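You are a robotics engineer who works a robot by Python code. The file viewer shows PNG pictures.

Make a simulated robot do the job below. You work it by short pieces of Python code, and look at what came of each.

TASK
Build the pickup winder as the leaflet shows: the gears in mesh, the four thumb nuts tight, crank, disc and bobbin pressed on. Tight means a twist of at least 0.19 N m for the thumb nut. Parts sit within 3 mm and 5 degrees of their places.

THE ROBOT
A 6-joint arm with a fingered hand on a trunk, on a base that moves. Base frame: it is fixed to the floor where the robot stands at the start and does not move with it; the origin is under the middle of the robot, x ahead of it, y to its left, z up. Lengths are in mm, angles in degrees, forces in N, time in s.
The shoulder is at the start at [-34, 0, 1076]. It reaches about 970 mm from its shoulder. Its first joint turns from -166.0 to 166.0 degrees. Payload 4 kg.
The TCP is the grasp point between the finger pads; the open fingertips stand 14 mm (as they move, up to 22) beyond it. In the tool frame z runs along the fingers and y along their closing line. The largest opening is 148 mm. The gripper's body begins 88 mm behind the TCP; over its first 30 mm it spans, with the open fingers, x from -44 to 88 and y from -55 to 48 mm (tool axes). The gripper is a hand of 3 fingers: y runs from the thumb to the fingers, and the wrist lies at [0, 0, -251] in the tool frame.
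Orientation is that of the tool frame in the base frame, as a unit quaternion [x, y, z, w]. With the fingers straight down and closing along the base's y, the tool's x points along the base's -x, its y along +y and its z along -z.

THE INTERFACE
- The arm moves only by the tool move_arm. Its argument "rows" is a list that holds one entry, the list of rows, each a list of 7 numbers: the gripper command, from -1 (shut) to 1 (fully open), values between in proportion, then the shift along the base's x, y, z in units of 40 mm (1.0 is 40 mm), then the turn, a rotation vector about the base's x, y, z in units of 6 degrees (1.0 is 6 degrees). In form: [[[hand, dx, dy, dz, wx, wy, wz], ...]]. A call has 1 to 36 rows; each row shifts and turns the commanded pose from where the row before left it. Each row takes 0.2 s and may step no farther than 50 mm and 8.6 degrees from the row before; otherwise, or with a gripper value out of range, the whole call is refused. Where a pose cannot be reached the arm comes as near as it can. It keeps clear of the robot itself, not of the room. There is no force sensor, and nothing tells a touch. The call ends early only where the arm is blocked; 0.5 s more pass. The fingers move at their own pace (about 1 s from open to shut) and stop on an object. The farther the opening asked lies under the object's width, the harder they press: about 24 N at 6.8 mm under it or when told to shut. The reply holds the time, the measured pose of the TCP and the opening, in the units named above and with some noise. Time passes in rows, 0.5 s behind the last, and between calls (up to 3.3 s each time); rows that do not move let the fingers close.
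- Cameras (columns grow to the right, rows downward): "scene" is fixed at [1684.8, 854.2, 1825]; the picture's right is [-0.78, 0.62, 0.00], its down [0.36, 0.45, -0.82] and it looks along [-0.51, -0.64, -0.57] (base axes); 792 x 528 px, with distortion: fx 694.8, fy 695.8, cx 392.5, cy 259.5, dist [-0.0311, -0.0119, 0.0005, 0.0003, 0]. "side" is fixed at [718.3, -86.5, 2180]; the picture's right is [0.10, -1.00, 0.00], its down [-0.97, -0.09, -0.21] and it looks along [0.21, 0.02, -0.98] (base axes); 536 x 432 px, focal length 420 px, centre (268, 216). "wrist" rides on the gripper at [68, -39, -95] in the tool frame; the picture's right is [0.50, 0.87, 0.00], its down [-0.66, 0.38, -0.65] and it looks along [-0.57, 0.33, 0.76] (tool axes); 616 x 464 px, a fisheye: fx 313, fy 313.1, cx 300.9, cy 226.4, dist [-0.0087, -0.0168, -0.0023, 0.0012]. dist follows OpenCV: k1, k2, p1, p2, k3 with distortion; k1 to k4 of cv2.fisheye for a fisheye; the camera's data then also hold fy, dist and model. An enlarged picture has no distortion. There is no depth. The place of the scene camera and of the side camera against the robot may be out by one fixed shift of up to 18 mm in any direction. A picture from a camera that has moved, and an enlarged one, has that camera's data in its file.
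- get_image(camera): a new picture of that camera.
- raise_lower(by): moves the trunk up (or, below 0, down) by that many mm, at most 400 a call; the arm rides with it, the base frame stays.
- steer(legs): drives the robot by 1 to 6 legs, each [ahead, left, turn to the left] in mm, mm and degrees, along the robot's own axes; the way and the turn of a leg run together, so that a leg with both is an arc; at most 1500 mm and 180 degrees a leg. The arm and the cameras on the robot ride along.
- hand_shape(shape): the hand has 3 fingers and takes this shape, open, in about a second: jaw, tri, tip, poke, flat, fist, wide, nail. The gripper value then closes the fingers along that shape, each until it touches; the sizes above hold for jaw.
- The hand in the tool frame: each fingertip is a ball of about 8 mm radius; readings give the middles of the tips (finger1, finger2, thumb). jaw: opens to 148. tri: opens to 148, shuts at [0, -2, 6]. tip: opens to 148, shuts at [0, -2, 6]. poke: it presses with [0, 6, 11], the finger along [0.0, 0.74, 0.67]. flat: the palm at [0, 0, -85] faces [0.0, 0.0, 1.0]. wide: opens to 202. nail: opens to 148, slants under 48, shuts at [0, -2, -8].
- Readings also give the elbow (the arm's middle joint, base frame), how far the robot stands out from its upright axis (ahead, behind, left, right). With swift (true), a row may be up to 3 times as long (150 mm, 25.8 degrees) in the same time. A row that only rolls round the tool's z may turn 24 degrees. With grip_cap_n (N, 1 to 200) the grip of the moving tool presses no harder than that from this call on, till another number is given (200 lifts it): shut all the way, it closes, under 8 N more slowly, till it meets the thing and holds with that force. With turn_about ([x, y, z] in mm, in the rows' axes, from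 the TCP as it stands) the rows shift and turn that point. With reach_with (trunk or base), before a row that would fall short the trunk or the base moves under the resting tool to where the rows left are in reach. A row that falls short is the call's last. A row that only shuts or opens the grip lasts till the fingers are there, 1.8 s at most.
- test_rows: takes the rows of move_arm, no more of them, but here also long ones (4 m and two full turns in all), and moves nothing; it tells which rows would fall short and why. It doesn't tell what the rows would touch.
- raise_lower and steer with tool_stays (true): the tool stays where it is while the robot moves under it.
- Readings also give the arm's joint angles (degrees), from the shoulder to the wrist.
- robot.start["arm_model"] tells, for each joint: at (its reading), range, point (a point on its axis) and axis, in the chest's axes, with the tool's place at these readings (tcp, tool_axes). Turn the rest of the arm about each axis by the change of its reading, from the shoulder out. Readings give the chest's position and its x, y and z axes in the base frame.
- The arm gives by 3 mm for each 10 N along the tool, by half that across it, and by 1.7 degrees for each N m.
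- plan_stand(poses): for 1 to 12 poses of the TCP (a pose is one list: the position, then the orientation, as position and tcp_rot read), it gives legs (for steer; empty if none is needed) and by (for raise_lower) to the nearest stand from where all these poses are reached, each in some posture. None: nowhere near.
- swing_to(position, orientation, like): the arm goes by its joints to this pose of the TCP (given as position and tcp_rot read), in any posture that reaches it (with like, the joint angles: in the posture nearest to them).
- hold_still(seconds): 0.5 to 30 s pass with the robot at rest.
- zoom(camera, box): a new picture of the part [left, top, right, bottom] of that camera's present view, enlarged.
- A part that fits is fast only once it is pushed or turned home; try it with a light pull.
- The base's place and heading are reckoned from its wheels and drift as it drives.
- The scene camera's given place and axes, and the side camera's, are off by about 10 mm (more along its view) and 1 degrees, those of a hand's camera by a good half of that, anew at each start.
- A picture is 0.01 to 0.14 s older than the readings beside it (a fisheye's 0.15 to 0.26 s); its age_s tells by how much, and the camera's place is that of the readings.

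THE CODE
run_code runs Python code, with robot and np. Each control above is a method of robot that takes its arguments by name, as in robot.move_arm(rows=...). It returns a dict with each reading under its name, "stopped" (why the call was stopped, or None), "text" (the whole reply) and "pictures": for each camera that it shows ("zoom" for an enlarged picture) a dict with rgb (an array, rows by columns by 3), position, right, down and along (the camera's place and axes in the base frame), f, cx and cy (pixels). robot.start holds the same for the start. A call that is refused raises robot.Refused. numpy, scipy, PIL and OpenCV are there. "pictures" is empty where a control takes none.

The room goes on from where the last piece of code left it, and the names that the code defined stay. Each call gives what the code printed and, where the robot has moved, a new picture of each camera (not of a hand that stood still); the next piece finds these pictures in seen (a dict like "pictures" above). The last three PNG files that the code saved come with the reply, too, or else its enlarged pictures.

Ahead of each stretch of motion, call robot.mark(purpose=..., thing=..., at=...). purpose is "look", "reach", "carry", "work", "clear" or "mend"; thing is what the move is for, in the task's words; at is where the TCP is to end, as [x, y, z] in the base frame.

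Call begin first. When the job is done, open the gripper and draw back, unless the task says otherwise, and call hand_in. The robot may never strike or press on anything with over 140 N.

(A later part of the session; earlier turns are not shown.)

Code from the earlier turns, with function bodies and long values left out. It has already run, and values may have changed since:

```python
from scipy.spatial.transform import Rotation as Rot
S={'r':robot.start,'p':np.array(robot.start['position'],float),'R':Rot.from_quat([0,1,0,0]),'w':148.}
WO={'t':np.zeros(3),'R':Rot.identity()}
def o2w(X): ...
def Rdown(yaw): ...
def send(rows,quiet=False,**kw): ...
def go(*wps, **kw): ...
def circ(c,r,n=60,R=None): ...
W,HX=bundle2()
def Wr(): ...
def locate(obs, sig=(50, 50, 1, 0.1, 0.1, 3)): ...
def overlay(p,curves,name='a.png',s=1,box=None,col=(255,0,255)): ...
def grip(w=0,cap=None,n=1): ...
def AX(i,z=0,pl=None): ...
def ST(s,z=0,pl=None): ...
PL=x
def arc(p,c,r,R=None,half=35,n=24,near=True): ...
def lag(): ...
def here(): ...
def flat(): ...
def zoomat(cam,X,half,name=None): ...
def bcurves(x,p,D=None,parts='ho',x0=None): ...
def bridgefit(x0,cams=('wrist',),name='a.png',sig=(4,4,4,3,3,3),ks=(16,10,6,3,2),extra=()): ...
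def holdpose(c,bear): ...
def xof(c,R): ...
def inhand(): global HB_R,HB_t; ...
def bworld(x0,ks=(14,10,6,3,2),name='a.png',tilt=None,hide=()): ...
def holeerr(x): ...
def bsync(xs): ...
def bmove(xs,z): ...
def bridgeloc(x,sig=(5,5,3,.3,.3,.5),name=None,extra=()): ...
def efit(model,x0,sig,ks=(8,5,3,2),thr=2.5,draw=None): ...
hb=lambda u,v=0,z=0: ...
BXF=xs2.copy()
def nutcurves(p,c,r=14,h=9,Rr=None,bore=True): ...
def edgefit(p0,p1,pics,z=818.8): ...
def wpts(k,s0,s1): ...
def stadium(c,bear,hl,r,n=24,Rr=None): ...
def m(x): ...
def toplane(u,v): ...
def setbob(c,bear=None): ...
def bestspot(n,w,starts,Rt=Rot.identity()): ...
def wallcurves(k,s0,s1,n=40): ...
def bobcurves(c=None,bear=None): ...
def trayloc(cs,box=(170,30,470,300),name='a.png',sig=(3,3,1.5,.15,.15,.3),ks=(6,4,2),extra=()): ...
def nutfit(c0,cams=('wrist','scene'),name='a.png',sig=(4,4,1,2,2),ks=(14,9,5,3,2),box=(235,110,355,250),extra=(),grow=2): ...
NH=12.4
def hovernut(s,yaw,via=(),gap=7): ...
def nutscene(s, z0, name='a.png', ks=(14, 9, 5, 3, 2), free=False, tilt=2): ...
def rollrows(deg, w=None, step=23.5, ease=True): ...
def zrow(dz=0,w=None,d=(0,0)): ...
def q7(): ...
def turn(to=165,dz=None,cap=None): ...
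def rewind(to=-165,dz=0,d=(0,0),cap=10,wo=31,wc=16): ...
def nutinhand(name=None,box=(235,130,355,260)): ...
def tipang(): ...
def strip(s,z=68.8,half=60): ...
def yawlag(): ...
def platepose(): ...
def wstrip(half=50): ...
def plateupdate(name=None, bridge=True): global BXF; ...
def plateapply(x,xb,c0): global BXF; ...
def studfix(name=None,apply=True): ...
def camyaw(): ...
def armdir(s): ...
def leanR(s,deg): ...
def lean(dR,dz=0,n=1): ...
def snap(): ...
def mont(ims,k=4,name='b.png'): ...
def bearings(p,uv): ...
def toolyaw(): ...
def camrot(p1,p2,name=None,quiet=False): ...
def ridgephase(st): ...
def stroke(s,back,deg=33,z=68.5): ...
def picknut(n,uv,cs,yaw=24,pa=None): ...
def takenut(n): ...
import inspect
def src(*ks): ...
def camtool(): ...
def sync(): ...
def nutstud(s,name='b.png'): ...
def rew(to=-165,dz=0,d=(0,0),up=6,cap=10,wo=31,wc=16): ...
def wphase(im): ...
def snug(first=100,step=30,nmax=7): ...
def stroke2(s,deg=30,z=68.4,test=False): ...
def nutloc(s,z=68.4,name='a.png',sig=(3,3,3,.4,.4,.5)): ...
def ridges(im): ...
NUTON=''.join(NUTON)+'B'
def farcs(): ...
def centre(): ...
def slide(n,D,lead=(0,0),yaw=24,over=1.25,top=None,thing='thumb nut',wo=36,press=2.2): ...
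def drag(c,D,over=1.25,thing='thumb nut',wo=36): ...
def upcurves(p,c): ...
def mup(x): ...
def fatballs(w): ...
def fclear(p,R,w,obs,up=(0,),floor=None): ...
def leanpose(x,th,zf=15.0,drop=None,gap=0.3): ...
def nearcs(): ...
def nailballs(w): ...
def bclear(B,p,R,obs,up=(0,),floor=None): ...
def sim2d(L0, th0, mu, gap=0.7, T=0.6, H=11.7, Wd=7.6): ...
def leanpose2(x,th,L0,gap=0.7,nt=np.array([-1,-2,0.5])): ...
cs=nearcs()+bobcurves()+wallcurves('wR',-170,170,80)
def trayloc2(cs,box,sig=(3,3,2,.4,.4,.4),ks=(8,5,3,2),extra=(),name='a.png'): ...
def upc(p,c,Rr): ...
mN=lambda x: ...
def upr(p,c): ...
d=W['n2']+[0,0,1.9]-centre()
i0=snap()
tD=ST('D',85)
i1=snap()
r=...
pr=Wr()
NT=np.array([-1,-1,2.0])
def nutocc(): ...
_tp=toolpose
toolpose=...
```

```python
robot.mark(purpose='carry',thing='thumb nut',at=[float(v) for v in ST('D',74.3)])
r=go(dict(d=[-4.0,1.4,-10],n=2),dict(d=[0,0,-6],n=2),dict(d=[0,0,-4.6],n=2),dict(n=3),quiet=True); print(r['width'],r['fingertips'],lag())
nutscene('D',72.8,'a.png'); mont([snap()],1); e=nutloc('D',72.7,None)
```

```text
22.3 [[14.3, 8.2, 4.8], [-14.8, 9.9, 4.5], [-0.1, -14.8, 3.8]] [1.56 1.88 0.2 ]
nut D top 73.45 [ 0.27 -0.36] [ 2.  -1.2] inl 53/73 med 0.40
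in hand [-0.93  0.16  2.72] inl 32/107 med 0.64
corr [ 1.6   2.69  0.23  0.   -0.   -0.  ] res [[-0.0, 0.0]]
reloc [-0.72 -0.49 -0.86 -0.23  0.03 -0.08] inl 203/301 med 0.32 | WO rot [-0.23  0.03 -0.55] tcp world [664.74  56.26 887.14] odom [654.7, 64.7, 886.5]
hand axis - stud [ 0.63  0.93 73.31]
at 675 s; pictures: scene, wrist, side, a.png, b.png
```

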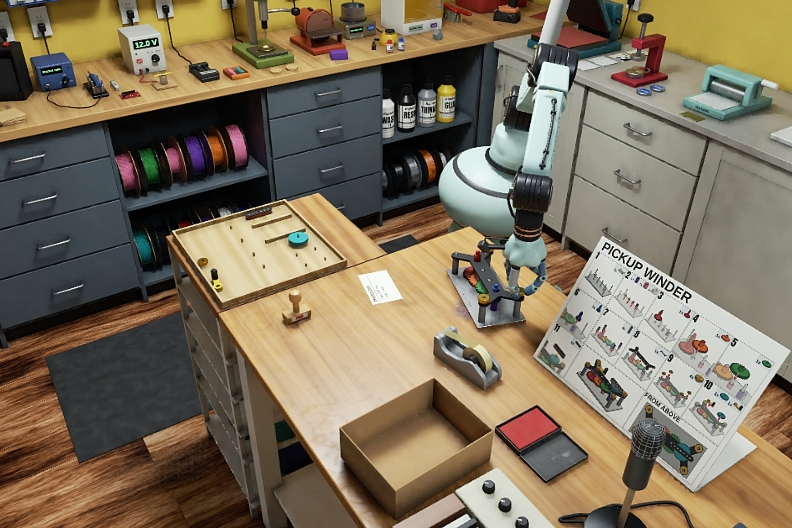

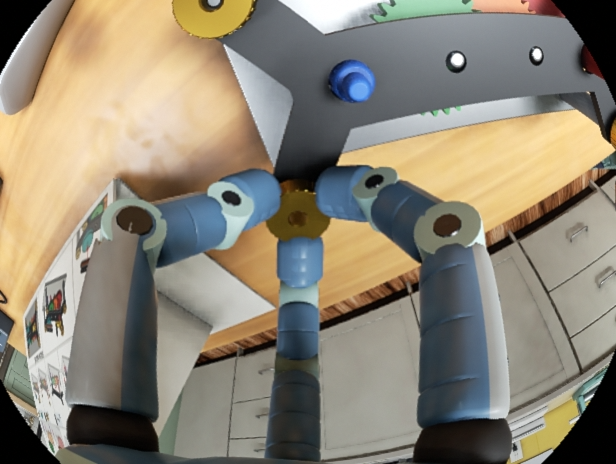

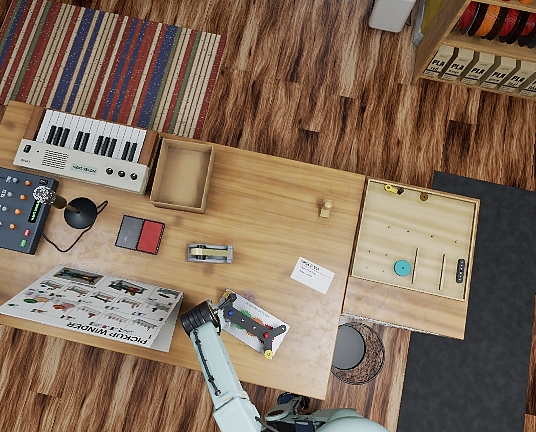

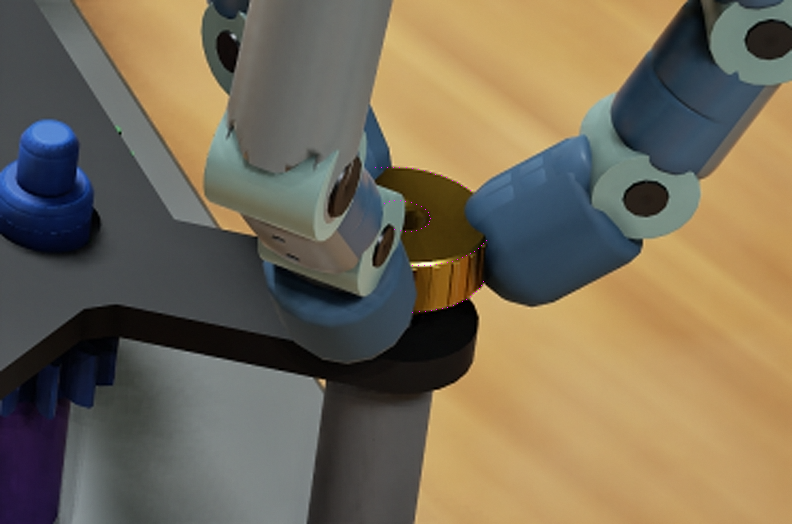

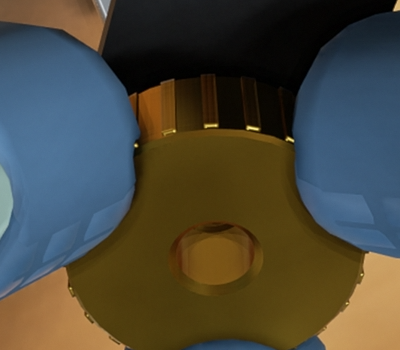

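```python
robot.mark(purpose='work',thing='thumb nut',at=[float(v) for v in ST('D',72)])
r=send(zrow(-0.6,d=(-0.7,-0.8))+rollrows(165-q7())+zrow(0)+zrow(0),quiet=True)
print(r['width'],r['fingertips'],q7(),tipang(),lag()); i0=snap(); z=nutscene('D',72,'a.png'); mont([i0],1)
```

```text
21.4 [[12.7, 8.8, 4.5], [-15.7, 9.3, 4.2], [0.0, -16.0, 5.1]] 165.5 (array([ 4.7, -0.6,  0. ]), np.float64(1.4), np.float64(16.6)) [ 0.85  3.19 -0.2 ]
nut D top 71.28 [-0.18  0.23] [-0.2  0.5] inl 25/42 med 0.54
at 679 s; pictures: scene, wrist, side, a.png, b.png
```

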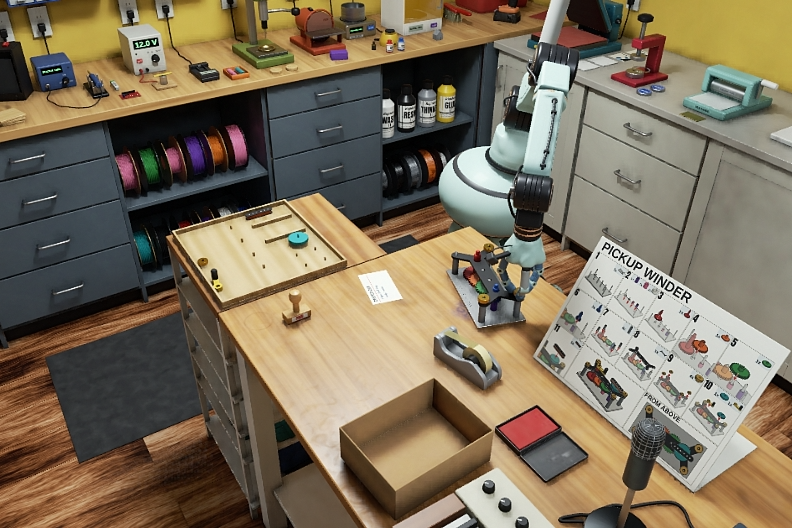

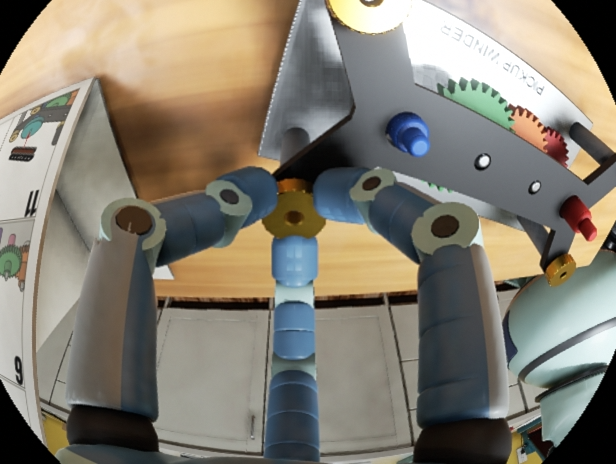

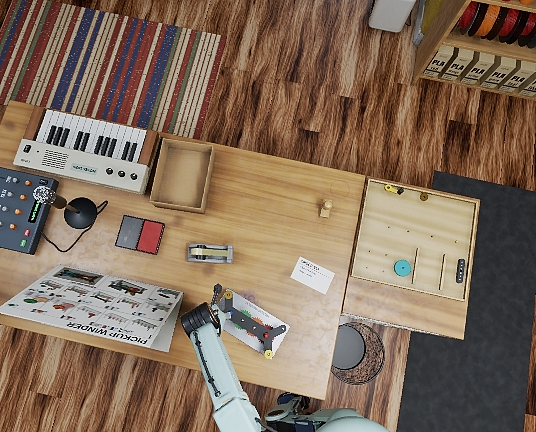

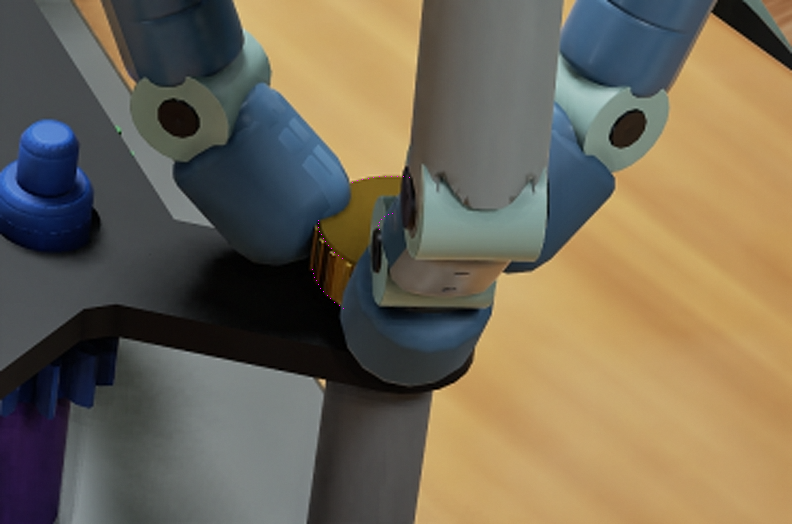

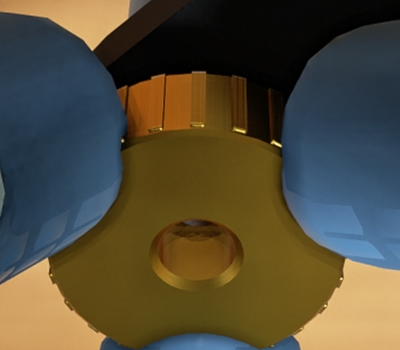

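```python
send(zrow(0,32),quiet=True); r=send(rollrows(-165-q7())+zrow(0)+zrow(0),quiet=True); print(r['width'],q7(),tipang())
z=nutscene('D',71.6,'a.png'); mont([snap()],1); e=nutloc('D',z,'c.png')
```

```text
32.1 -165.0 (array([ 1.1, -0.2,  0.9]), np.float64(0.6), np.float64(24.5))
nut D top 71.55 [-0.02  0.04] [ 0.  -1.1] inl 66/90 med 0.50
in hand [-2.53 -1.09  3.62] inl 34/150 med 0.87
corr [ 0.93  1.09  0.    0.   -0.   -0.  ] res [[-0.0, -0.0]]
reloc [-0.2  -0.39 -0.2  -0.03  0.32 -0.54] inl 247/347 med 0.37 | WO rot [-0.03  0.32 -1.  ] tcp world [661.98  53.38 885.87] odom [652.1, 63.3, 884.8]
hand axis - stud [ 0.18 -0.55 73.22]
at 684 s; pictures: scene, wrist, side, a.png, b.png, c.png
```

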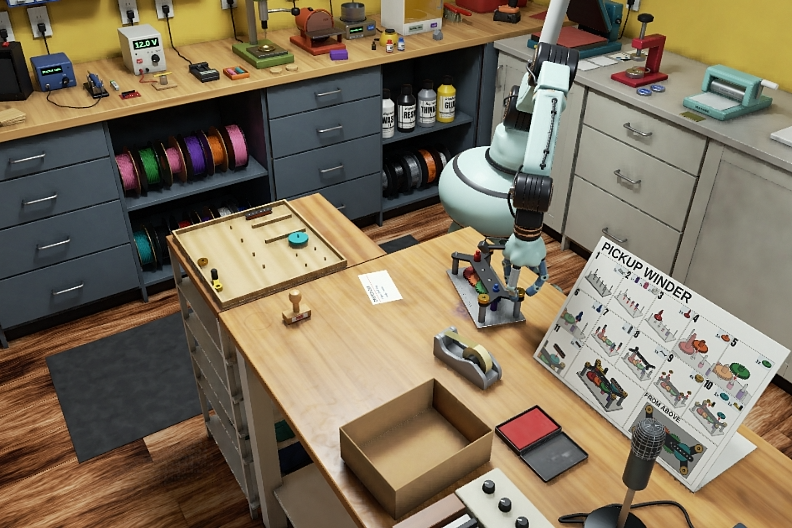

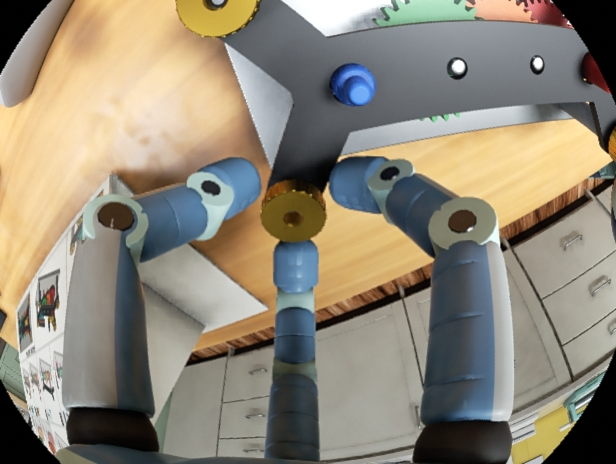

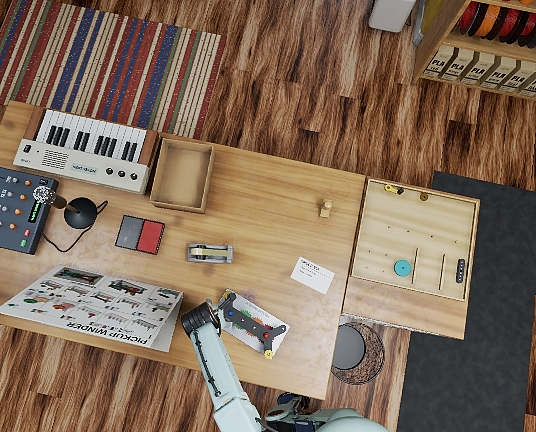

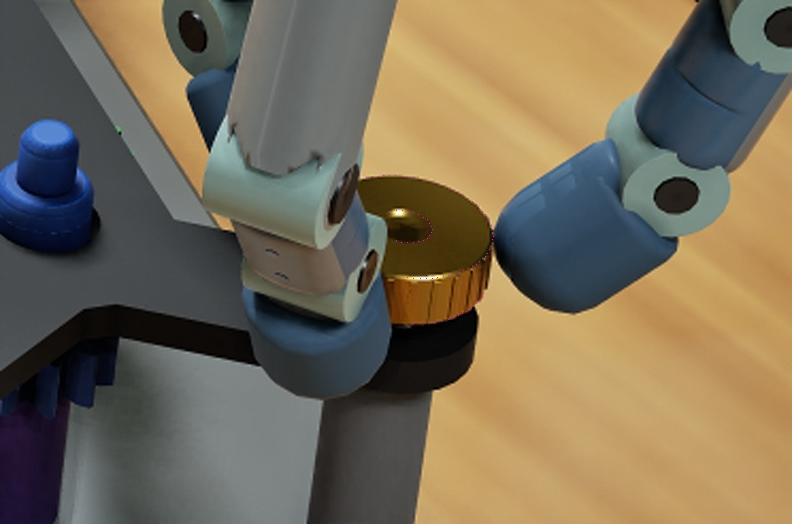

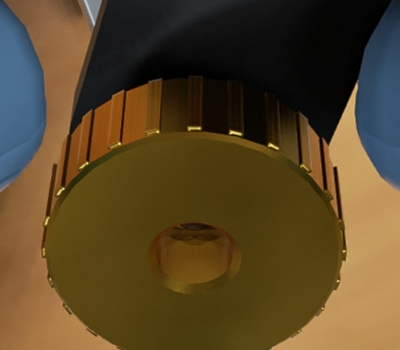

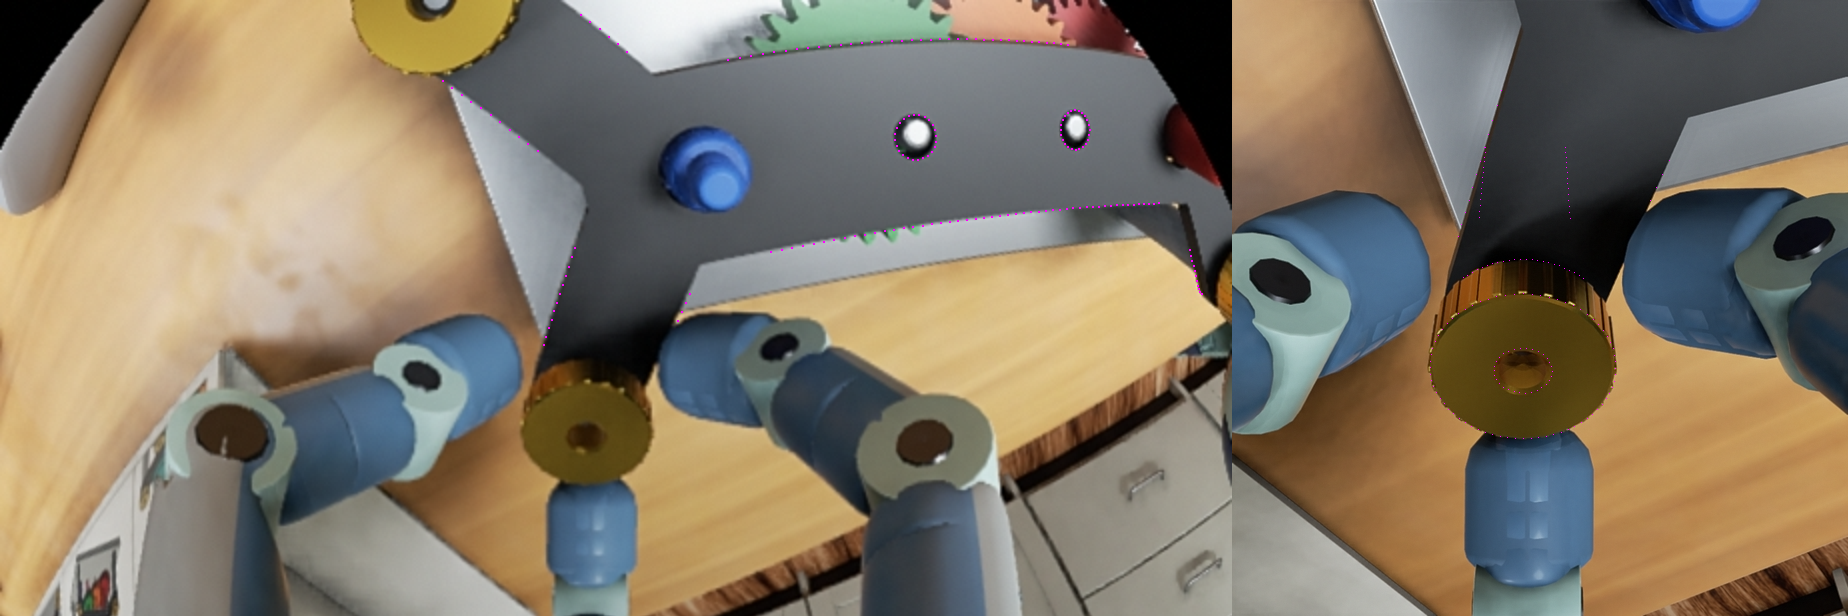

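```python
ims=[]
def runstroke(dz,d=(0,0),back=-165,up=0):
    r=send(zrow(0,16),quiet=True,grip_cap_n=10); a=snap()
    r=send(zrow(dz,d=d)+rollrows(165-q7())+zrow(0),quiet=True); b=snap(); print('turned',r['width'],q7(),tipang(),np.round([wphase(a)[0],wphase(b)[0]],1))
    send(zrow(0,32 if not up else 31),quiet=True); r=send((zrow(up) if up else [])+rollrows(back-q7())+(zrow(-up) if up else [])+zrow(0)+zrow(0),quiet=True); return [a,b]
ims+=runstroke(-0.4,(-0.1,0.4)); z=nutscene('D',70.6,None)
ims+=runstroke(-0.3); z=nutscene('D',69.7,None)
ims+=runstroke(-0.1,back=-85); z=nutscene('D',68.8,'a.png'); mont(ims+[snap()],4); e=nutloc('D',z,None)
```

```text
turned 23.4 164.9 (array([-1.7,  2.1, -0.3]), np.float64(0.0), np.float64(18.3)) [-1.3 -4.7]
nut D top 70.75 [-0.07  0.1 ] [ 0.1 -1.8] inl 66/99 med 0.45
turned 23.7 164.7 (array([0.1, 2.4, 0.3]), np.float64(0.9), np.float64(18.5)) [-2.  -1.7]
nut D top 69.75 [-0.05  0.09] [-0.1 -1.2] inl 66/92 med 0.46
turned 22.9 164.6 (array([1.6, 5.1, 1.2]), np.float64(2.6), np.float64(18.0)) [-3.1 -5.4]
nut D top 68.75 [ 0.03 -0.04] [1.1 0.1] inl 69/99 med 0.47
in hand [-2.39  0.33  7.3 ] inl 94/150 med 0.46
corr [-0.37  1.46  0.74  0.    0.    0.  ] res [[0.0, 0.0]]
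reloc [ 0.41  0.85 -0.75  0.64  0.17 -0.64] inl 203/273 med 0.43 | WO rot [ 0.64  0.18 -1.11] tcp world [662.4   55.29 886.26] odom [653.2, 63.6, 885.0]
hand axis - stud [ 1.27 -0.56 73.36]
at 714 s; pictures: scene, wrist, side, a.png, b.png
```

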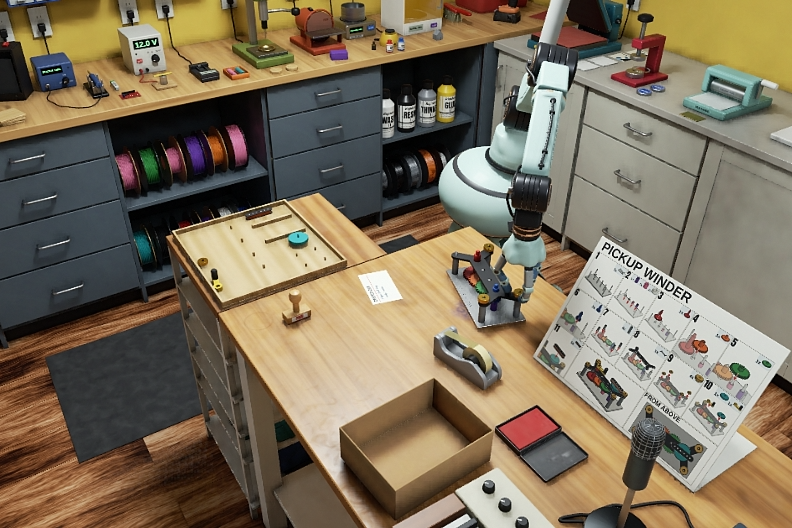

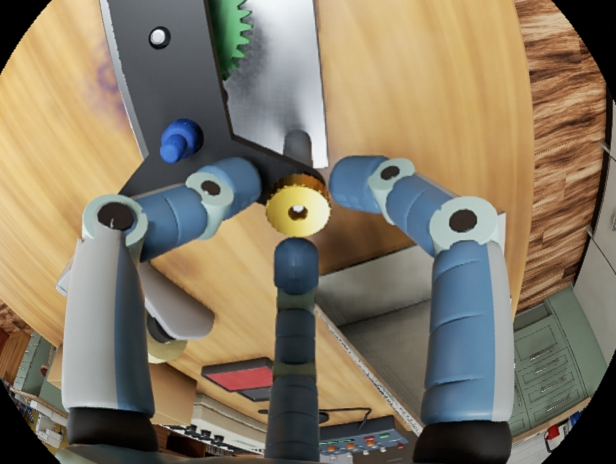

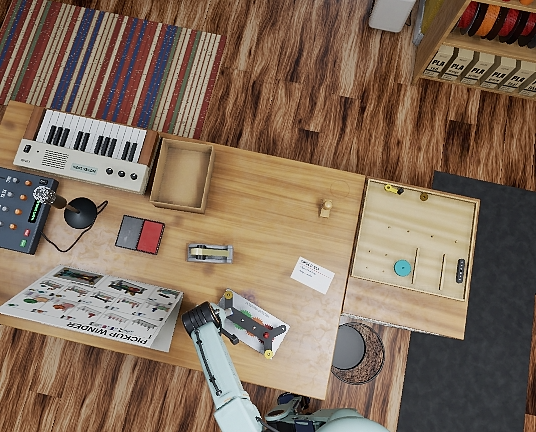

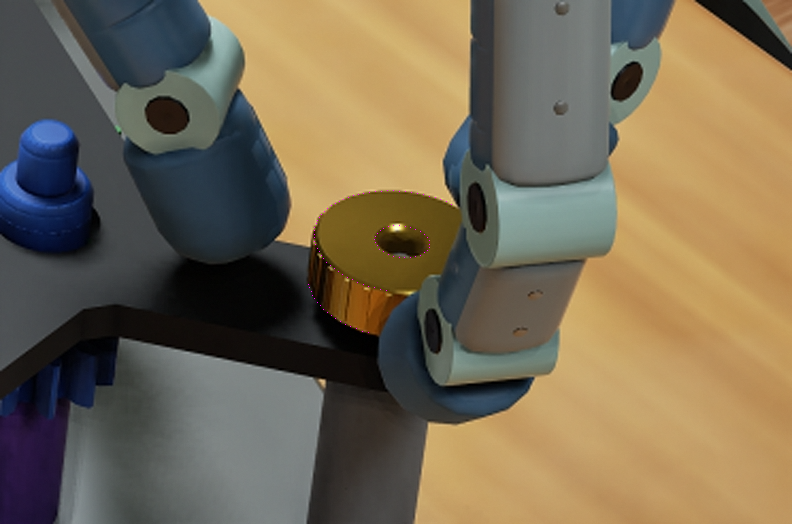

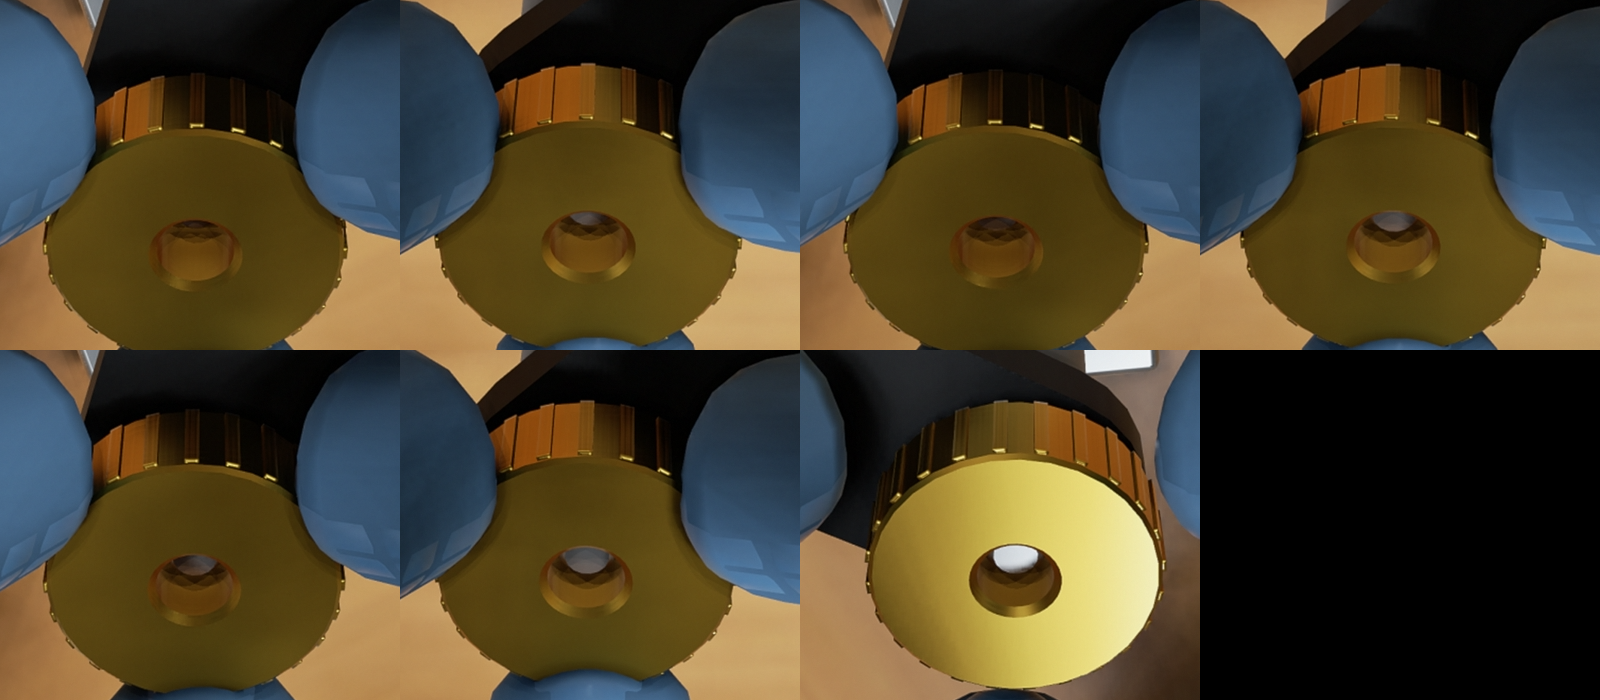

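```python
send(zrow(-1.0,d=(-0.8,1.1))+zrow(0),quiet=True); send(zrow(0,16),quiet=True,grip_cap_n=10)
def snug(first=100,step=22.5,nmax=4):
    ims=[snap()]; p0=wphase(ims[0]); print(q7(),np.round(p0,2),tipang())
    for k in range(nmax):
        dg=first if k==0 else step
        r=send(rollrows(dg,step=12 if dg<50 else 23.5,ease=False if dg<50 else True)+zrow(0)*3,quiet=True); ims.append(snap()); p=wphase(ims[-1]); dp=(p[0]-p0[0]+7.5)%15-7.5; p0=p
        print(q7(),r['width'],'ridge %.1f'%dp,round(p[1],2),tipang())
        if (abs(dp)>3.5 and dg<50) or q7()>135: break
    mont(ims,4)
snug(130)
z=nutscene('D',68.4,'a.png')
```

```text
-85.0 [-4.99  0.49] (array([ 0.4,  2.6, -0.3]), np.float64(0.9), np.float64(18.9))
44.8 23.1 ridge 4.0 0.38 (array([-5.2, -3.6,  0.3]), np.float64(-2.8), np.float64(18.2))
67.1 23.3 ridge -4.3 0.35 (array([-5.2, -2. ,  0.3]), np.float64(-2.3), np.float64(18.5))
nut D top 68.30 [ 0.09 -0.12] [-0.4  0.1] inl 30/42 med 0.24
at 719 s; pictures: scene, wrist, side, b.png, a.png
```

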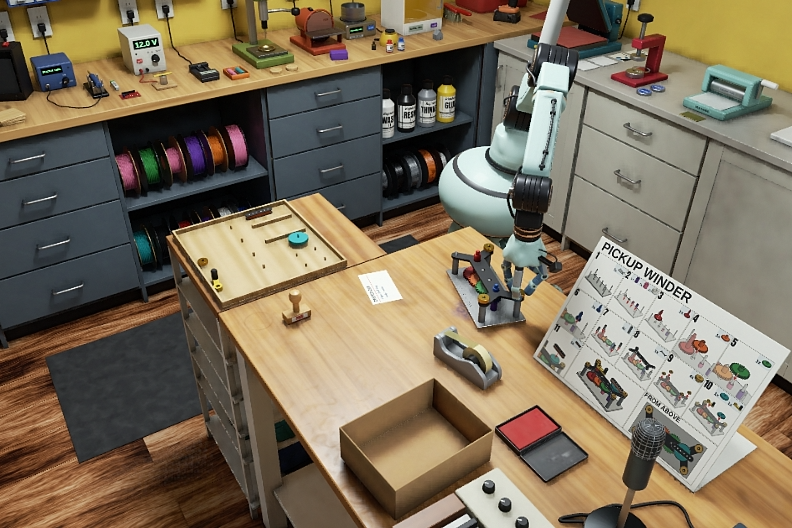

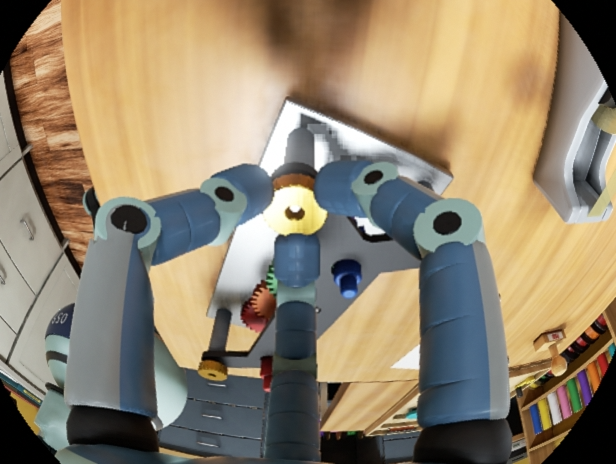

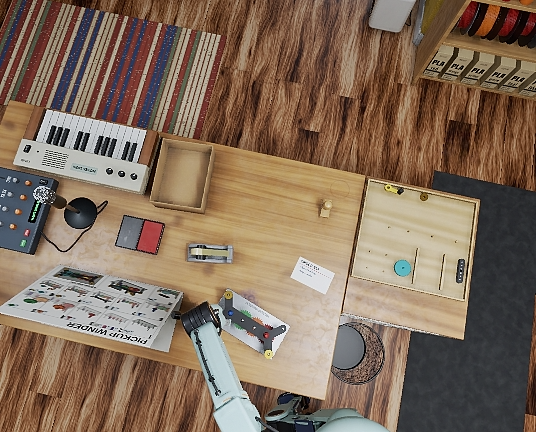

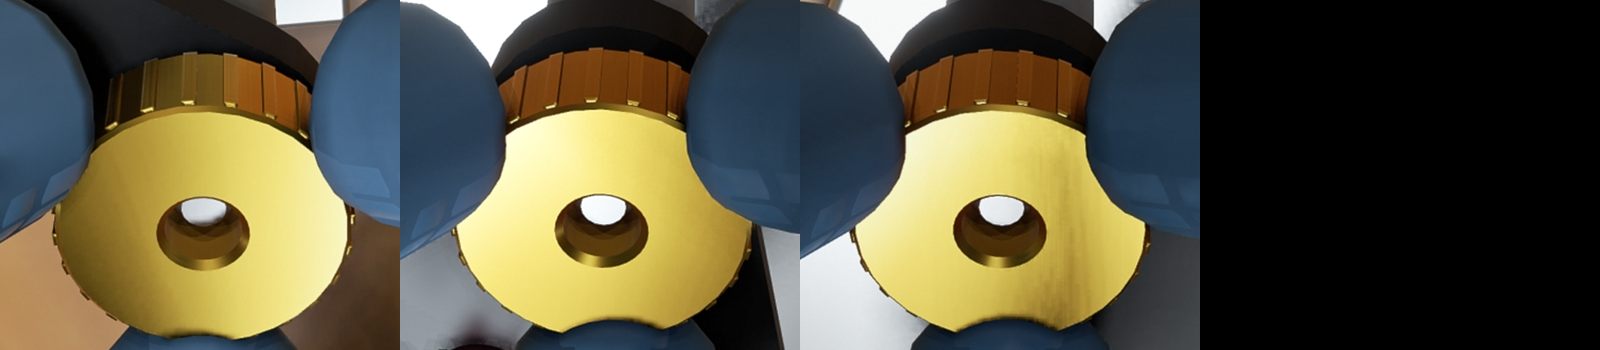

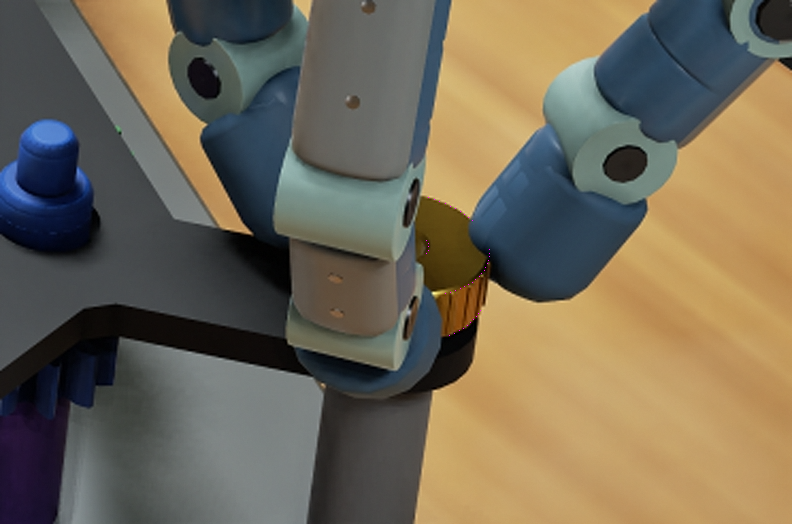

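```python
def tight(s,deg=42,back=0,dz=0,d=(0,0),wo=36):
    if back or dz or any(d): go(dict(d=[d[0],d[1],dz],R=Rot.from_euler('z',back,degrees=True)*WO['R']*S['R'],n=max(1,int(np.ceil(back/8)))),dict(n=2),quiet=True)
    ims=[snap()]; print('start',round(toolyaw(),1),q7())
    r=send(zrow(0,10),quiet=True,grip_cap_n=200)
    r=send(rollrows(deg/4,ease=False)*4+zrow(0)+zrow(0),quiet=True); print('twisted',q7(),tipang(),r['width']); pa=Wr()
    r=send(zrow(0),quiet=True); print('held',q7(),tipang()); ims.append(snap()); pb=Wr()
    r=send(zrow(0,wo)*3,quiet=True); print('open',q7(),round(toolyaw(),1),tipang()); pc=Wr(); ims.append(snap()); mont(ims,3)
    camrot(pa,pc); T=camrot(pb,pc); return ims
send(zrow(0,33),quiet=True)
imsD1=tight('D',42,0,-1.9); z=nutscene('D',68.3,'a.png')
```

```text
start -122.6 67.3
twisted 109.2 (array([-17.5,   1.7,   1. ]), np.float64(-4.9), np.float64(17.4)) 24.1
held 109.2 (array([16. , 14.1,  1. ]), np.float64(10.4), np.float64(17.2))
open 109.4 -164.6 (array([1.4, 2.6, 0. ]), np.float64(1.3), np.float64(25.2))
camrot [-0.02 -0.03 -0.18 -0.68 -1.06  1.39] n 472 227 med 0.153 -> 0.104 +- 0.002 Nm
camrot [-0.14  0.19 -0.32 -0.   -0.   -0.  ] n 504 208 med 0.641 -> 0.186 +- 0.002 Nm
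nut D top 68.27 [-0.02  0.  ] [ 0.  -0.1] inl 114/154 med 0.41
at 725 s; pictures: scene, wrist, side, b.png, a.png
```

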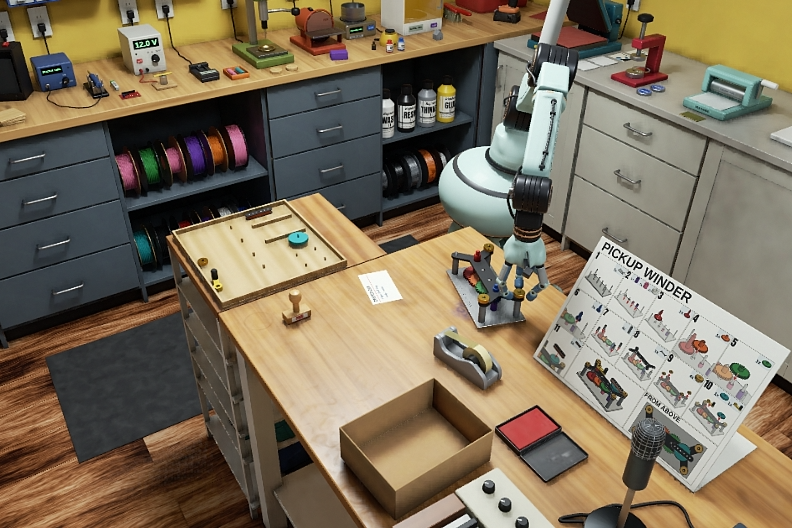

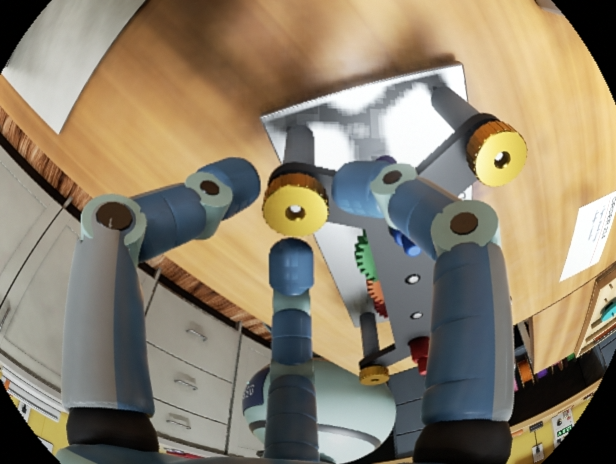

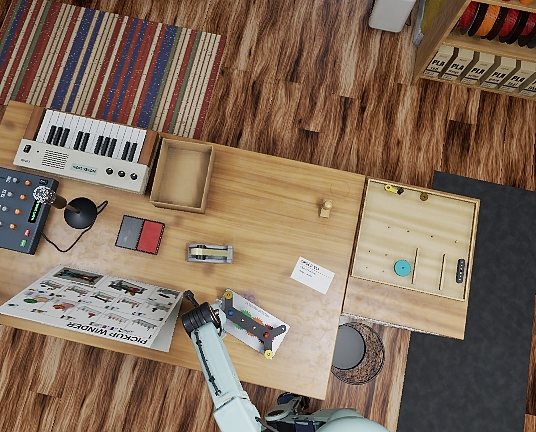

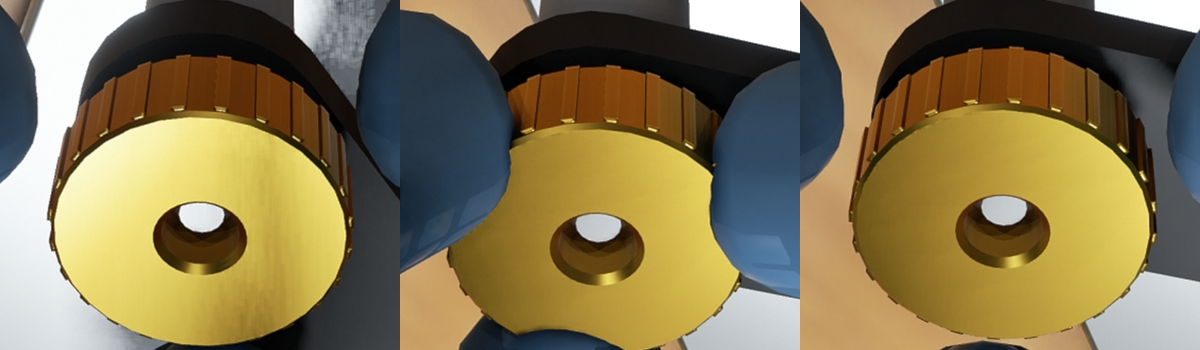

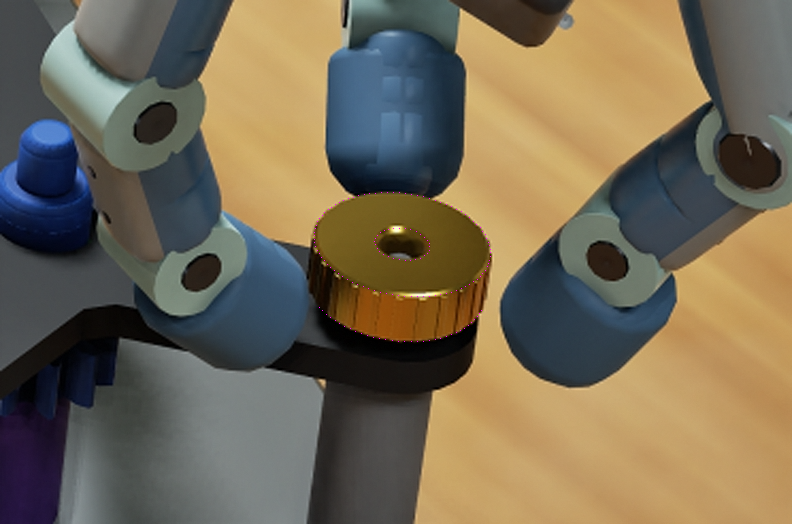

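```python
e=nutloc('D',68.3,'c.png'); print(o2w(S['p'])-ST('D',0),here()-ST('D',0))
```

```text
in hand [-1.22 -1.57  4.62] inl 87/150 med 0.60
corr [ 2.38  0.49 -1.57 -0.   -0.   -0.  ] res [[0.0, -0.0]]
reloc [-0.21 -0.24  0.16  0.03  0.59  0.02] inl 258/375 med 0.46 | WO rot [ 0.03  0.59 -0.44] tcp world [662.32  53.83 883.26] odom [651.0, 64.2, 883.4]
hand axis - stud [-1.54 -1.1  70.6 ]
[-2.69 -2.69 71.43] [-3.22 -1.98 72.83]
at 725 s; pictures: c.png
```

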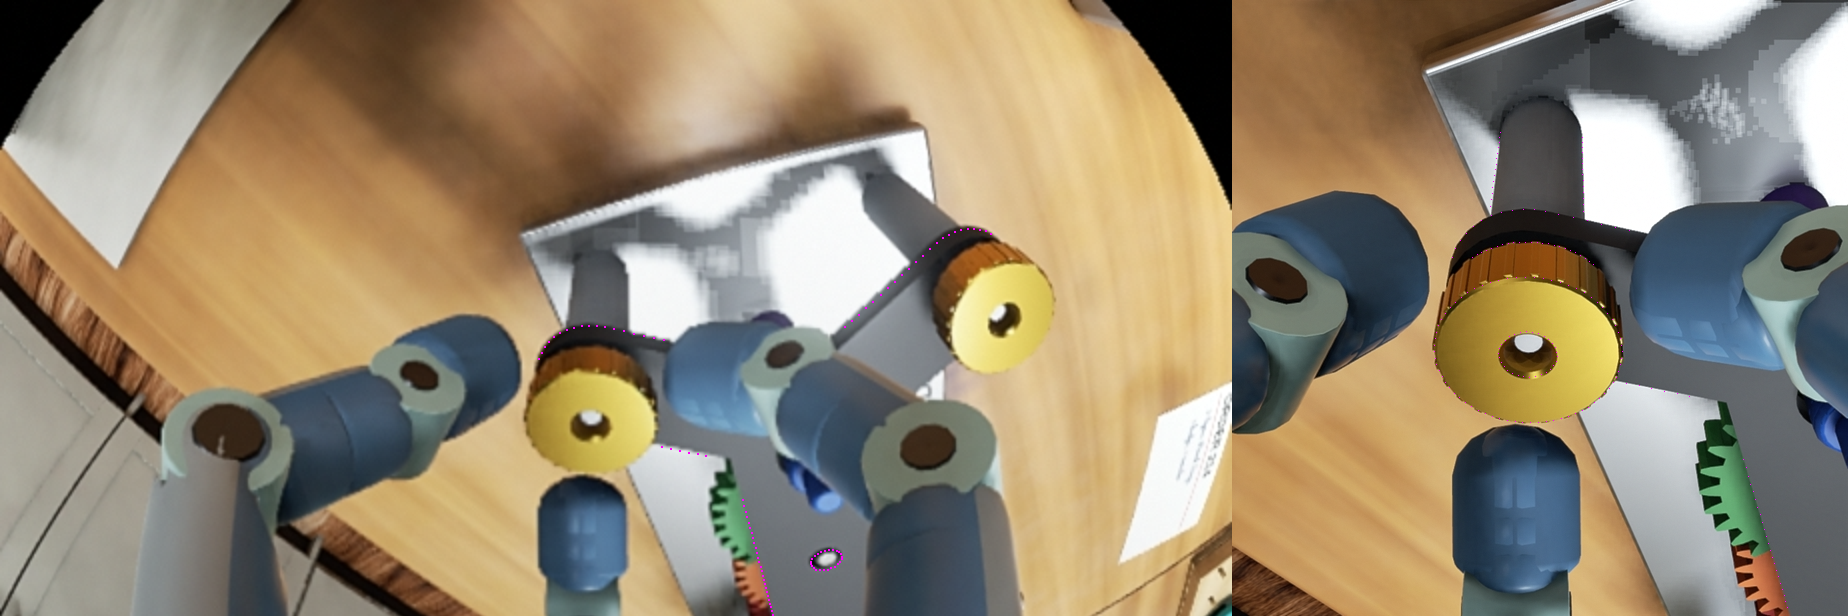

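```python
e0=snap(); imsD2=tight('D',42,42,0,(1.3,1.0)); mont([e0,imsD2[2]],2,'c.png')
```

```text
start -122.7 68.5
twisted 110.1 (array([-18. , -19. ,  -1.6]), np.float64(-12.9), np.float64(16.9)) 24.1
held 110.0 (array([-11.2, -12.2,  -1.6]), np.float64(-8.3), np.float64(16.9))
open 110.2 -164.6 (array([ 2.4, -1.1,  0.2]), np.float64(0.5), np.float64(26.3))
camrot [-0.17  0.15 -0.09 -6.21 23.42 28.78] n 524 251 med 0.265 -> 0.051 +- 0.002 Nm
camrot [-0.13  0.13 -0.17 -2.33 34.22 31.28] n 460 217 med 0.414 -> 0.099 +- 0.002 Nm
at 732 s; pictures: scene, wrist, side, b.png, c.png
```

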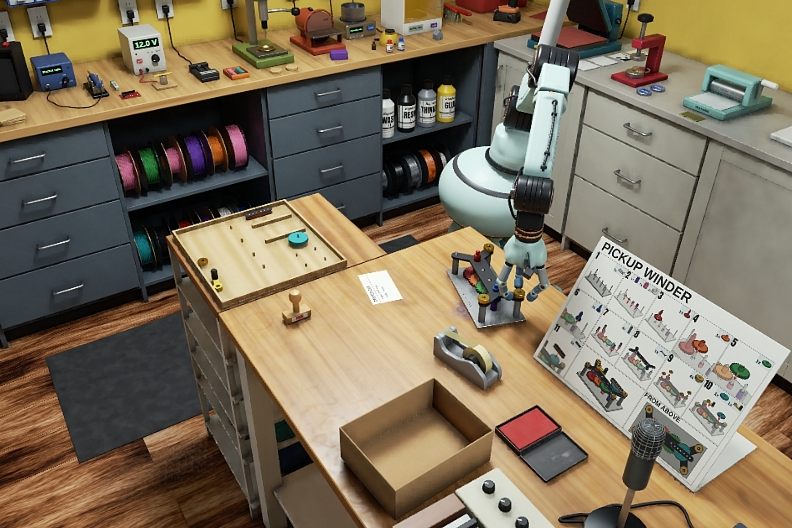

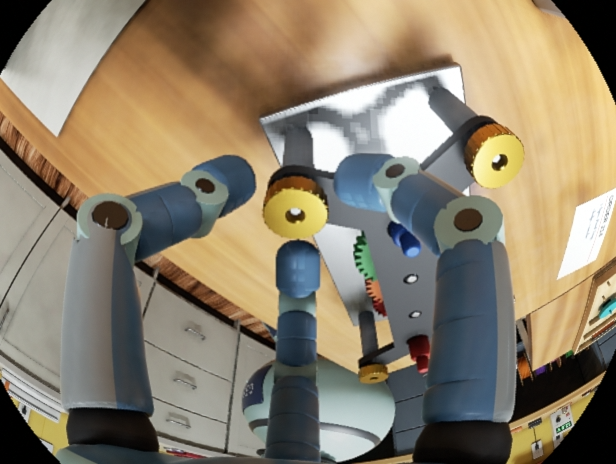

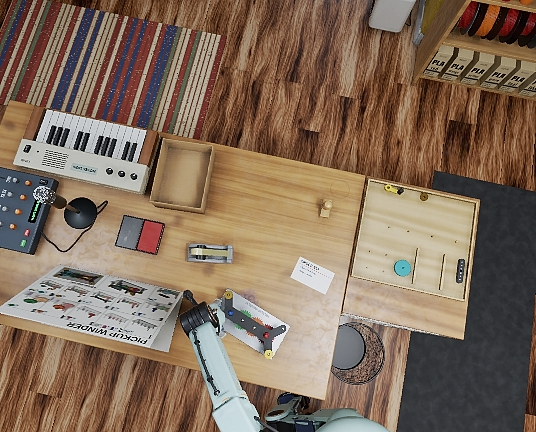

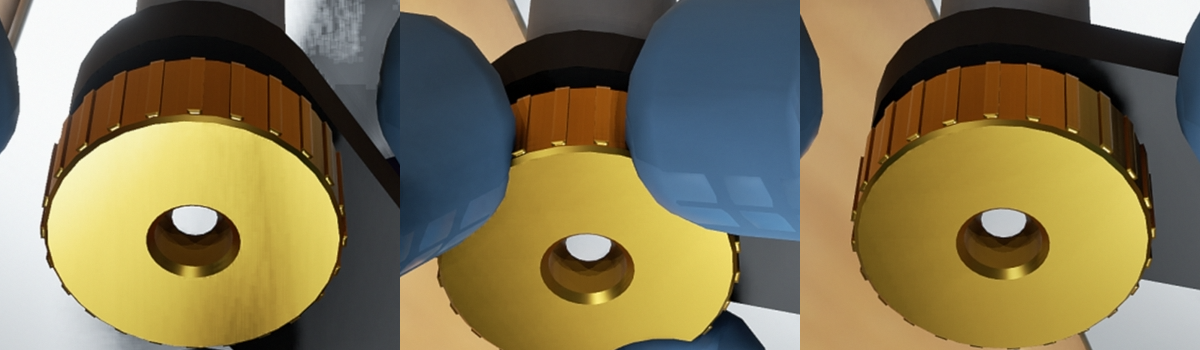

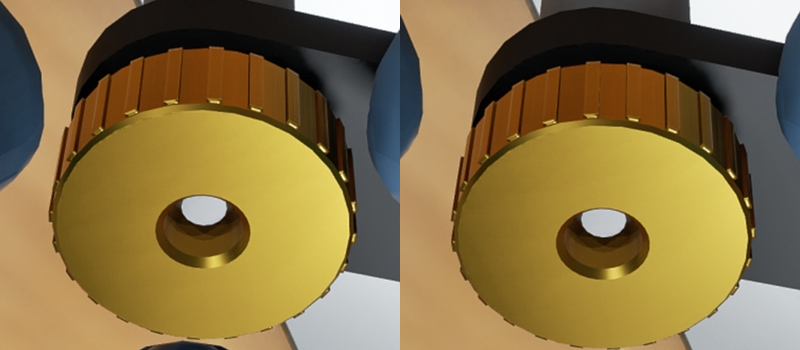

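```python
s_=inspect.getsource(camrot).replace("return np.concatenate([(r+k[:,None]*j).ravel(),k])","return np.concatenate([(r+k[:,None]*j).ravel(),k]+[x[3:]/6]*60)").replace("r=least_squares(res,[0,0,0,.1,.1,.1],loss='soft_l1')","r=min([least_squares(res,x0_,loss='soft_l1',x_scale=[.1,.1,.1,1,1,1],diff_step=None) for x0_ in([.01,.01,-.3,-.5,-1,1.4],[.01,.01,-.01,.5,.5,.5])],key=lambda r:r.cost)")
exec(s_)
s_=inspect.getsource(tight).replace("camrot(pa,pc); T=camrot(pb,pc); return ims","G.update(pa=pa,pb=pb,pc=pc); camrot(pa,pc); T=camrot(pb,pc,name='a.png'); return ims"); G={}; exec(s_)
e0=snap(); imsD3=tight('D',46,46,-0.2,(0.2,0.2)); mont([e0,imsD3[2]],2,'c.png')
```

```text
start -118.9 65.0
twisted 111.1 (array([319.3, -32.8,  -3. ]), np.float64(94.5), np.float64(13.0)) 13.4
held 111.0 (array([325.2, -31.5,  -1.2]), np.float64(97.5), np.float64(13.1))
open 110.8 -164.6 (array([-1.4, -1. ,  0.2]), np.float64(-0.7), np.float64(26.3))
camrot [-0.16  0.17  0.23 -3.45 -0.1   0.22] n 453 212 med 0.116 -> -0.135 +- 0.004 Nm
camrot [-0.18  0.15  0.33 -3.61  0.18 -0.02] n 449 203 med 0.110 -> -0.196 +- 0.004 Nm
at 739 s; pictures: scene, wrist, side, b.png, a.png, c.png
```

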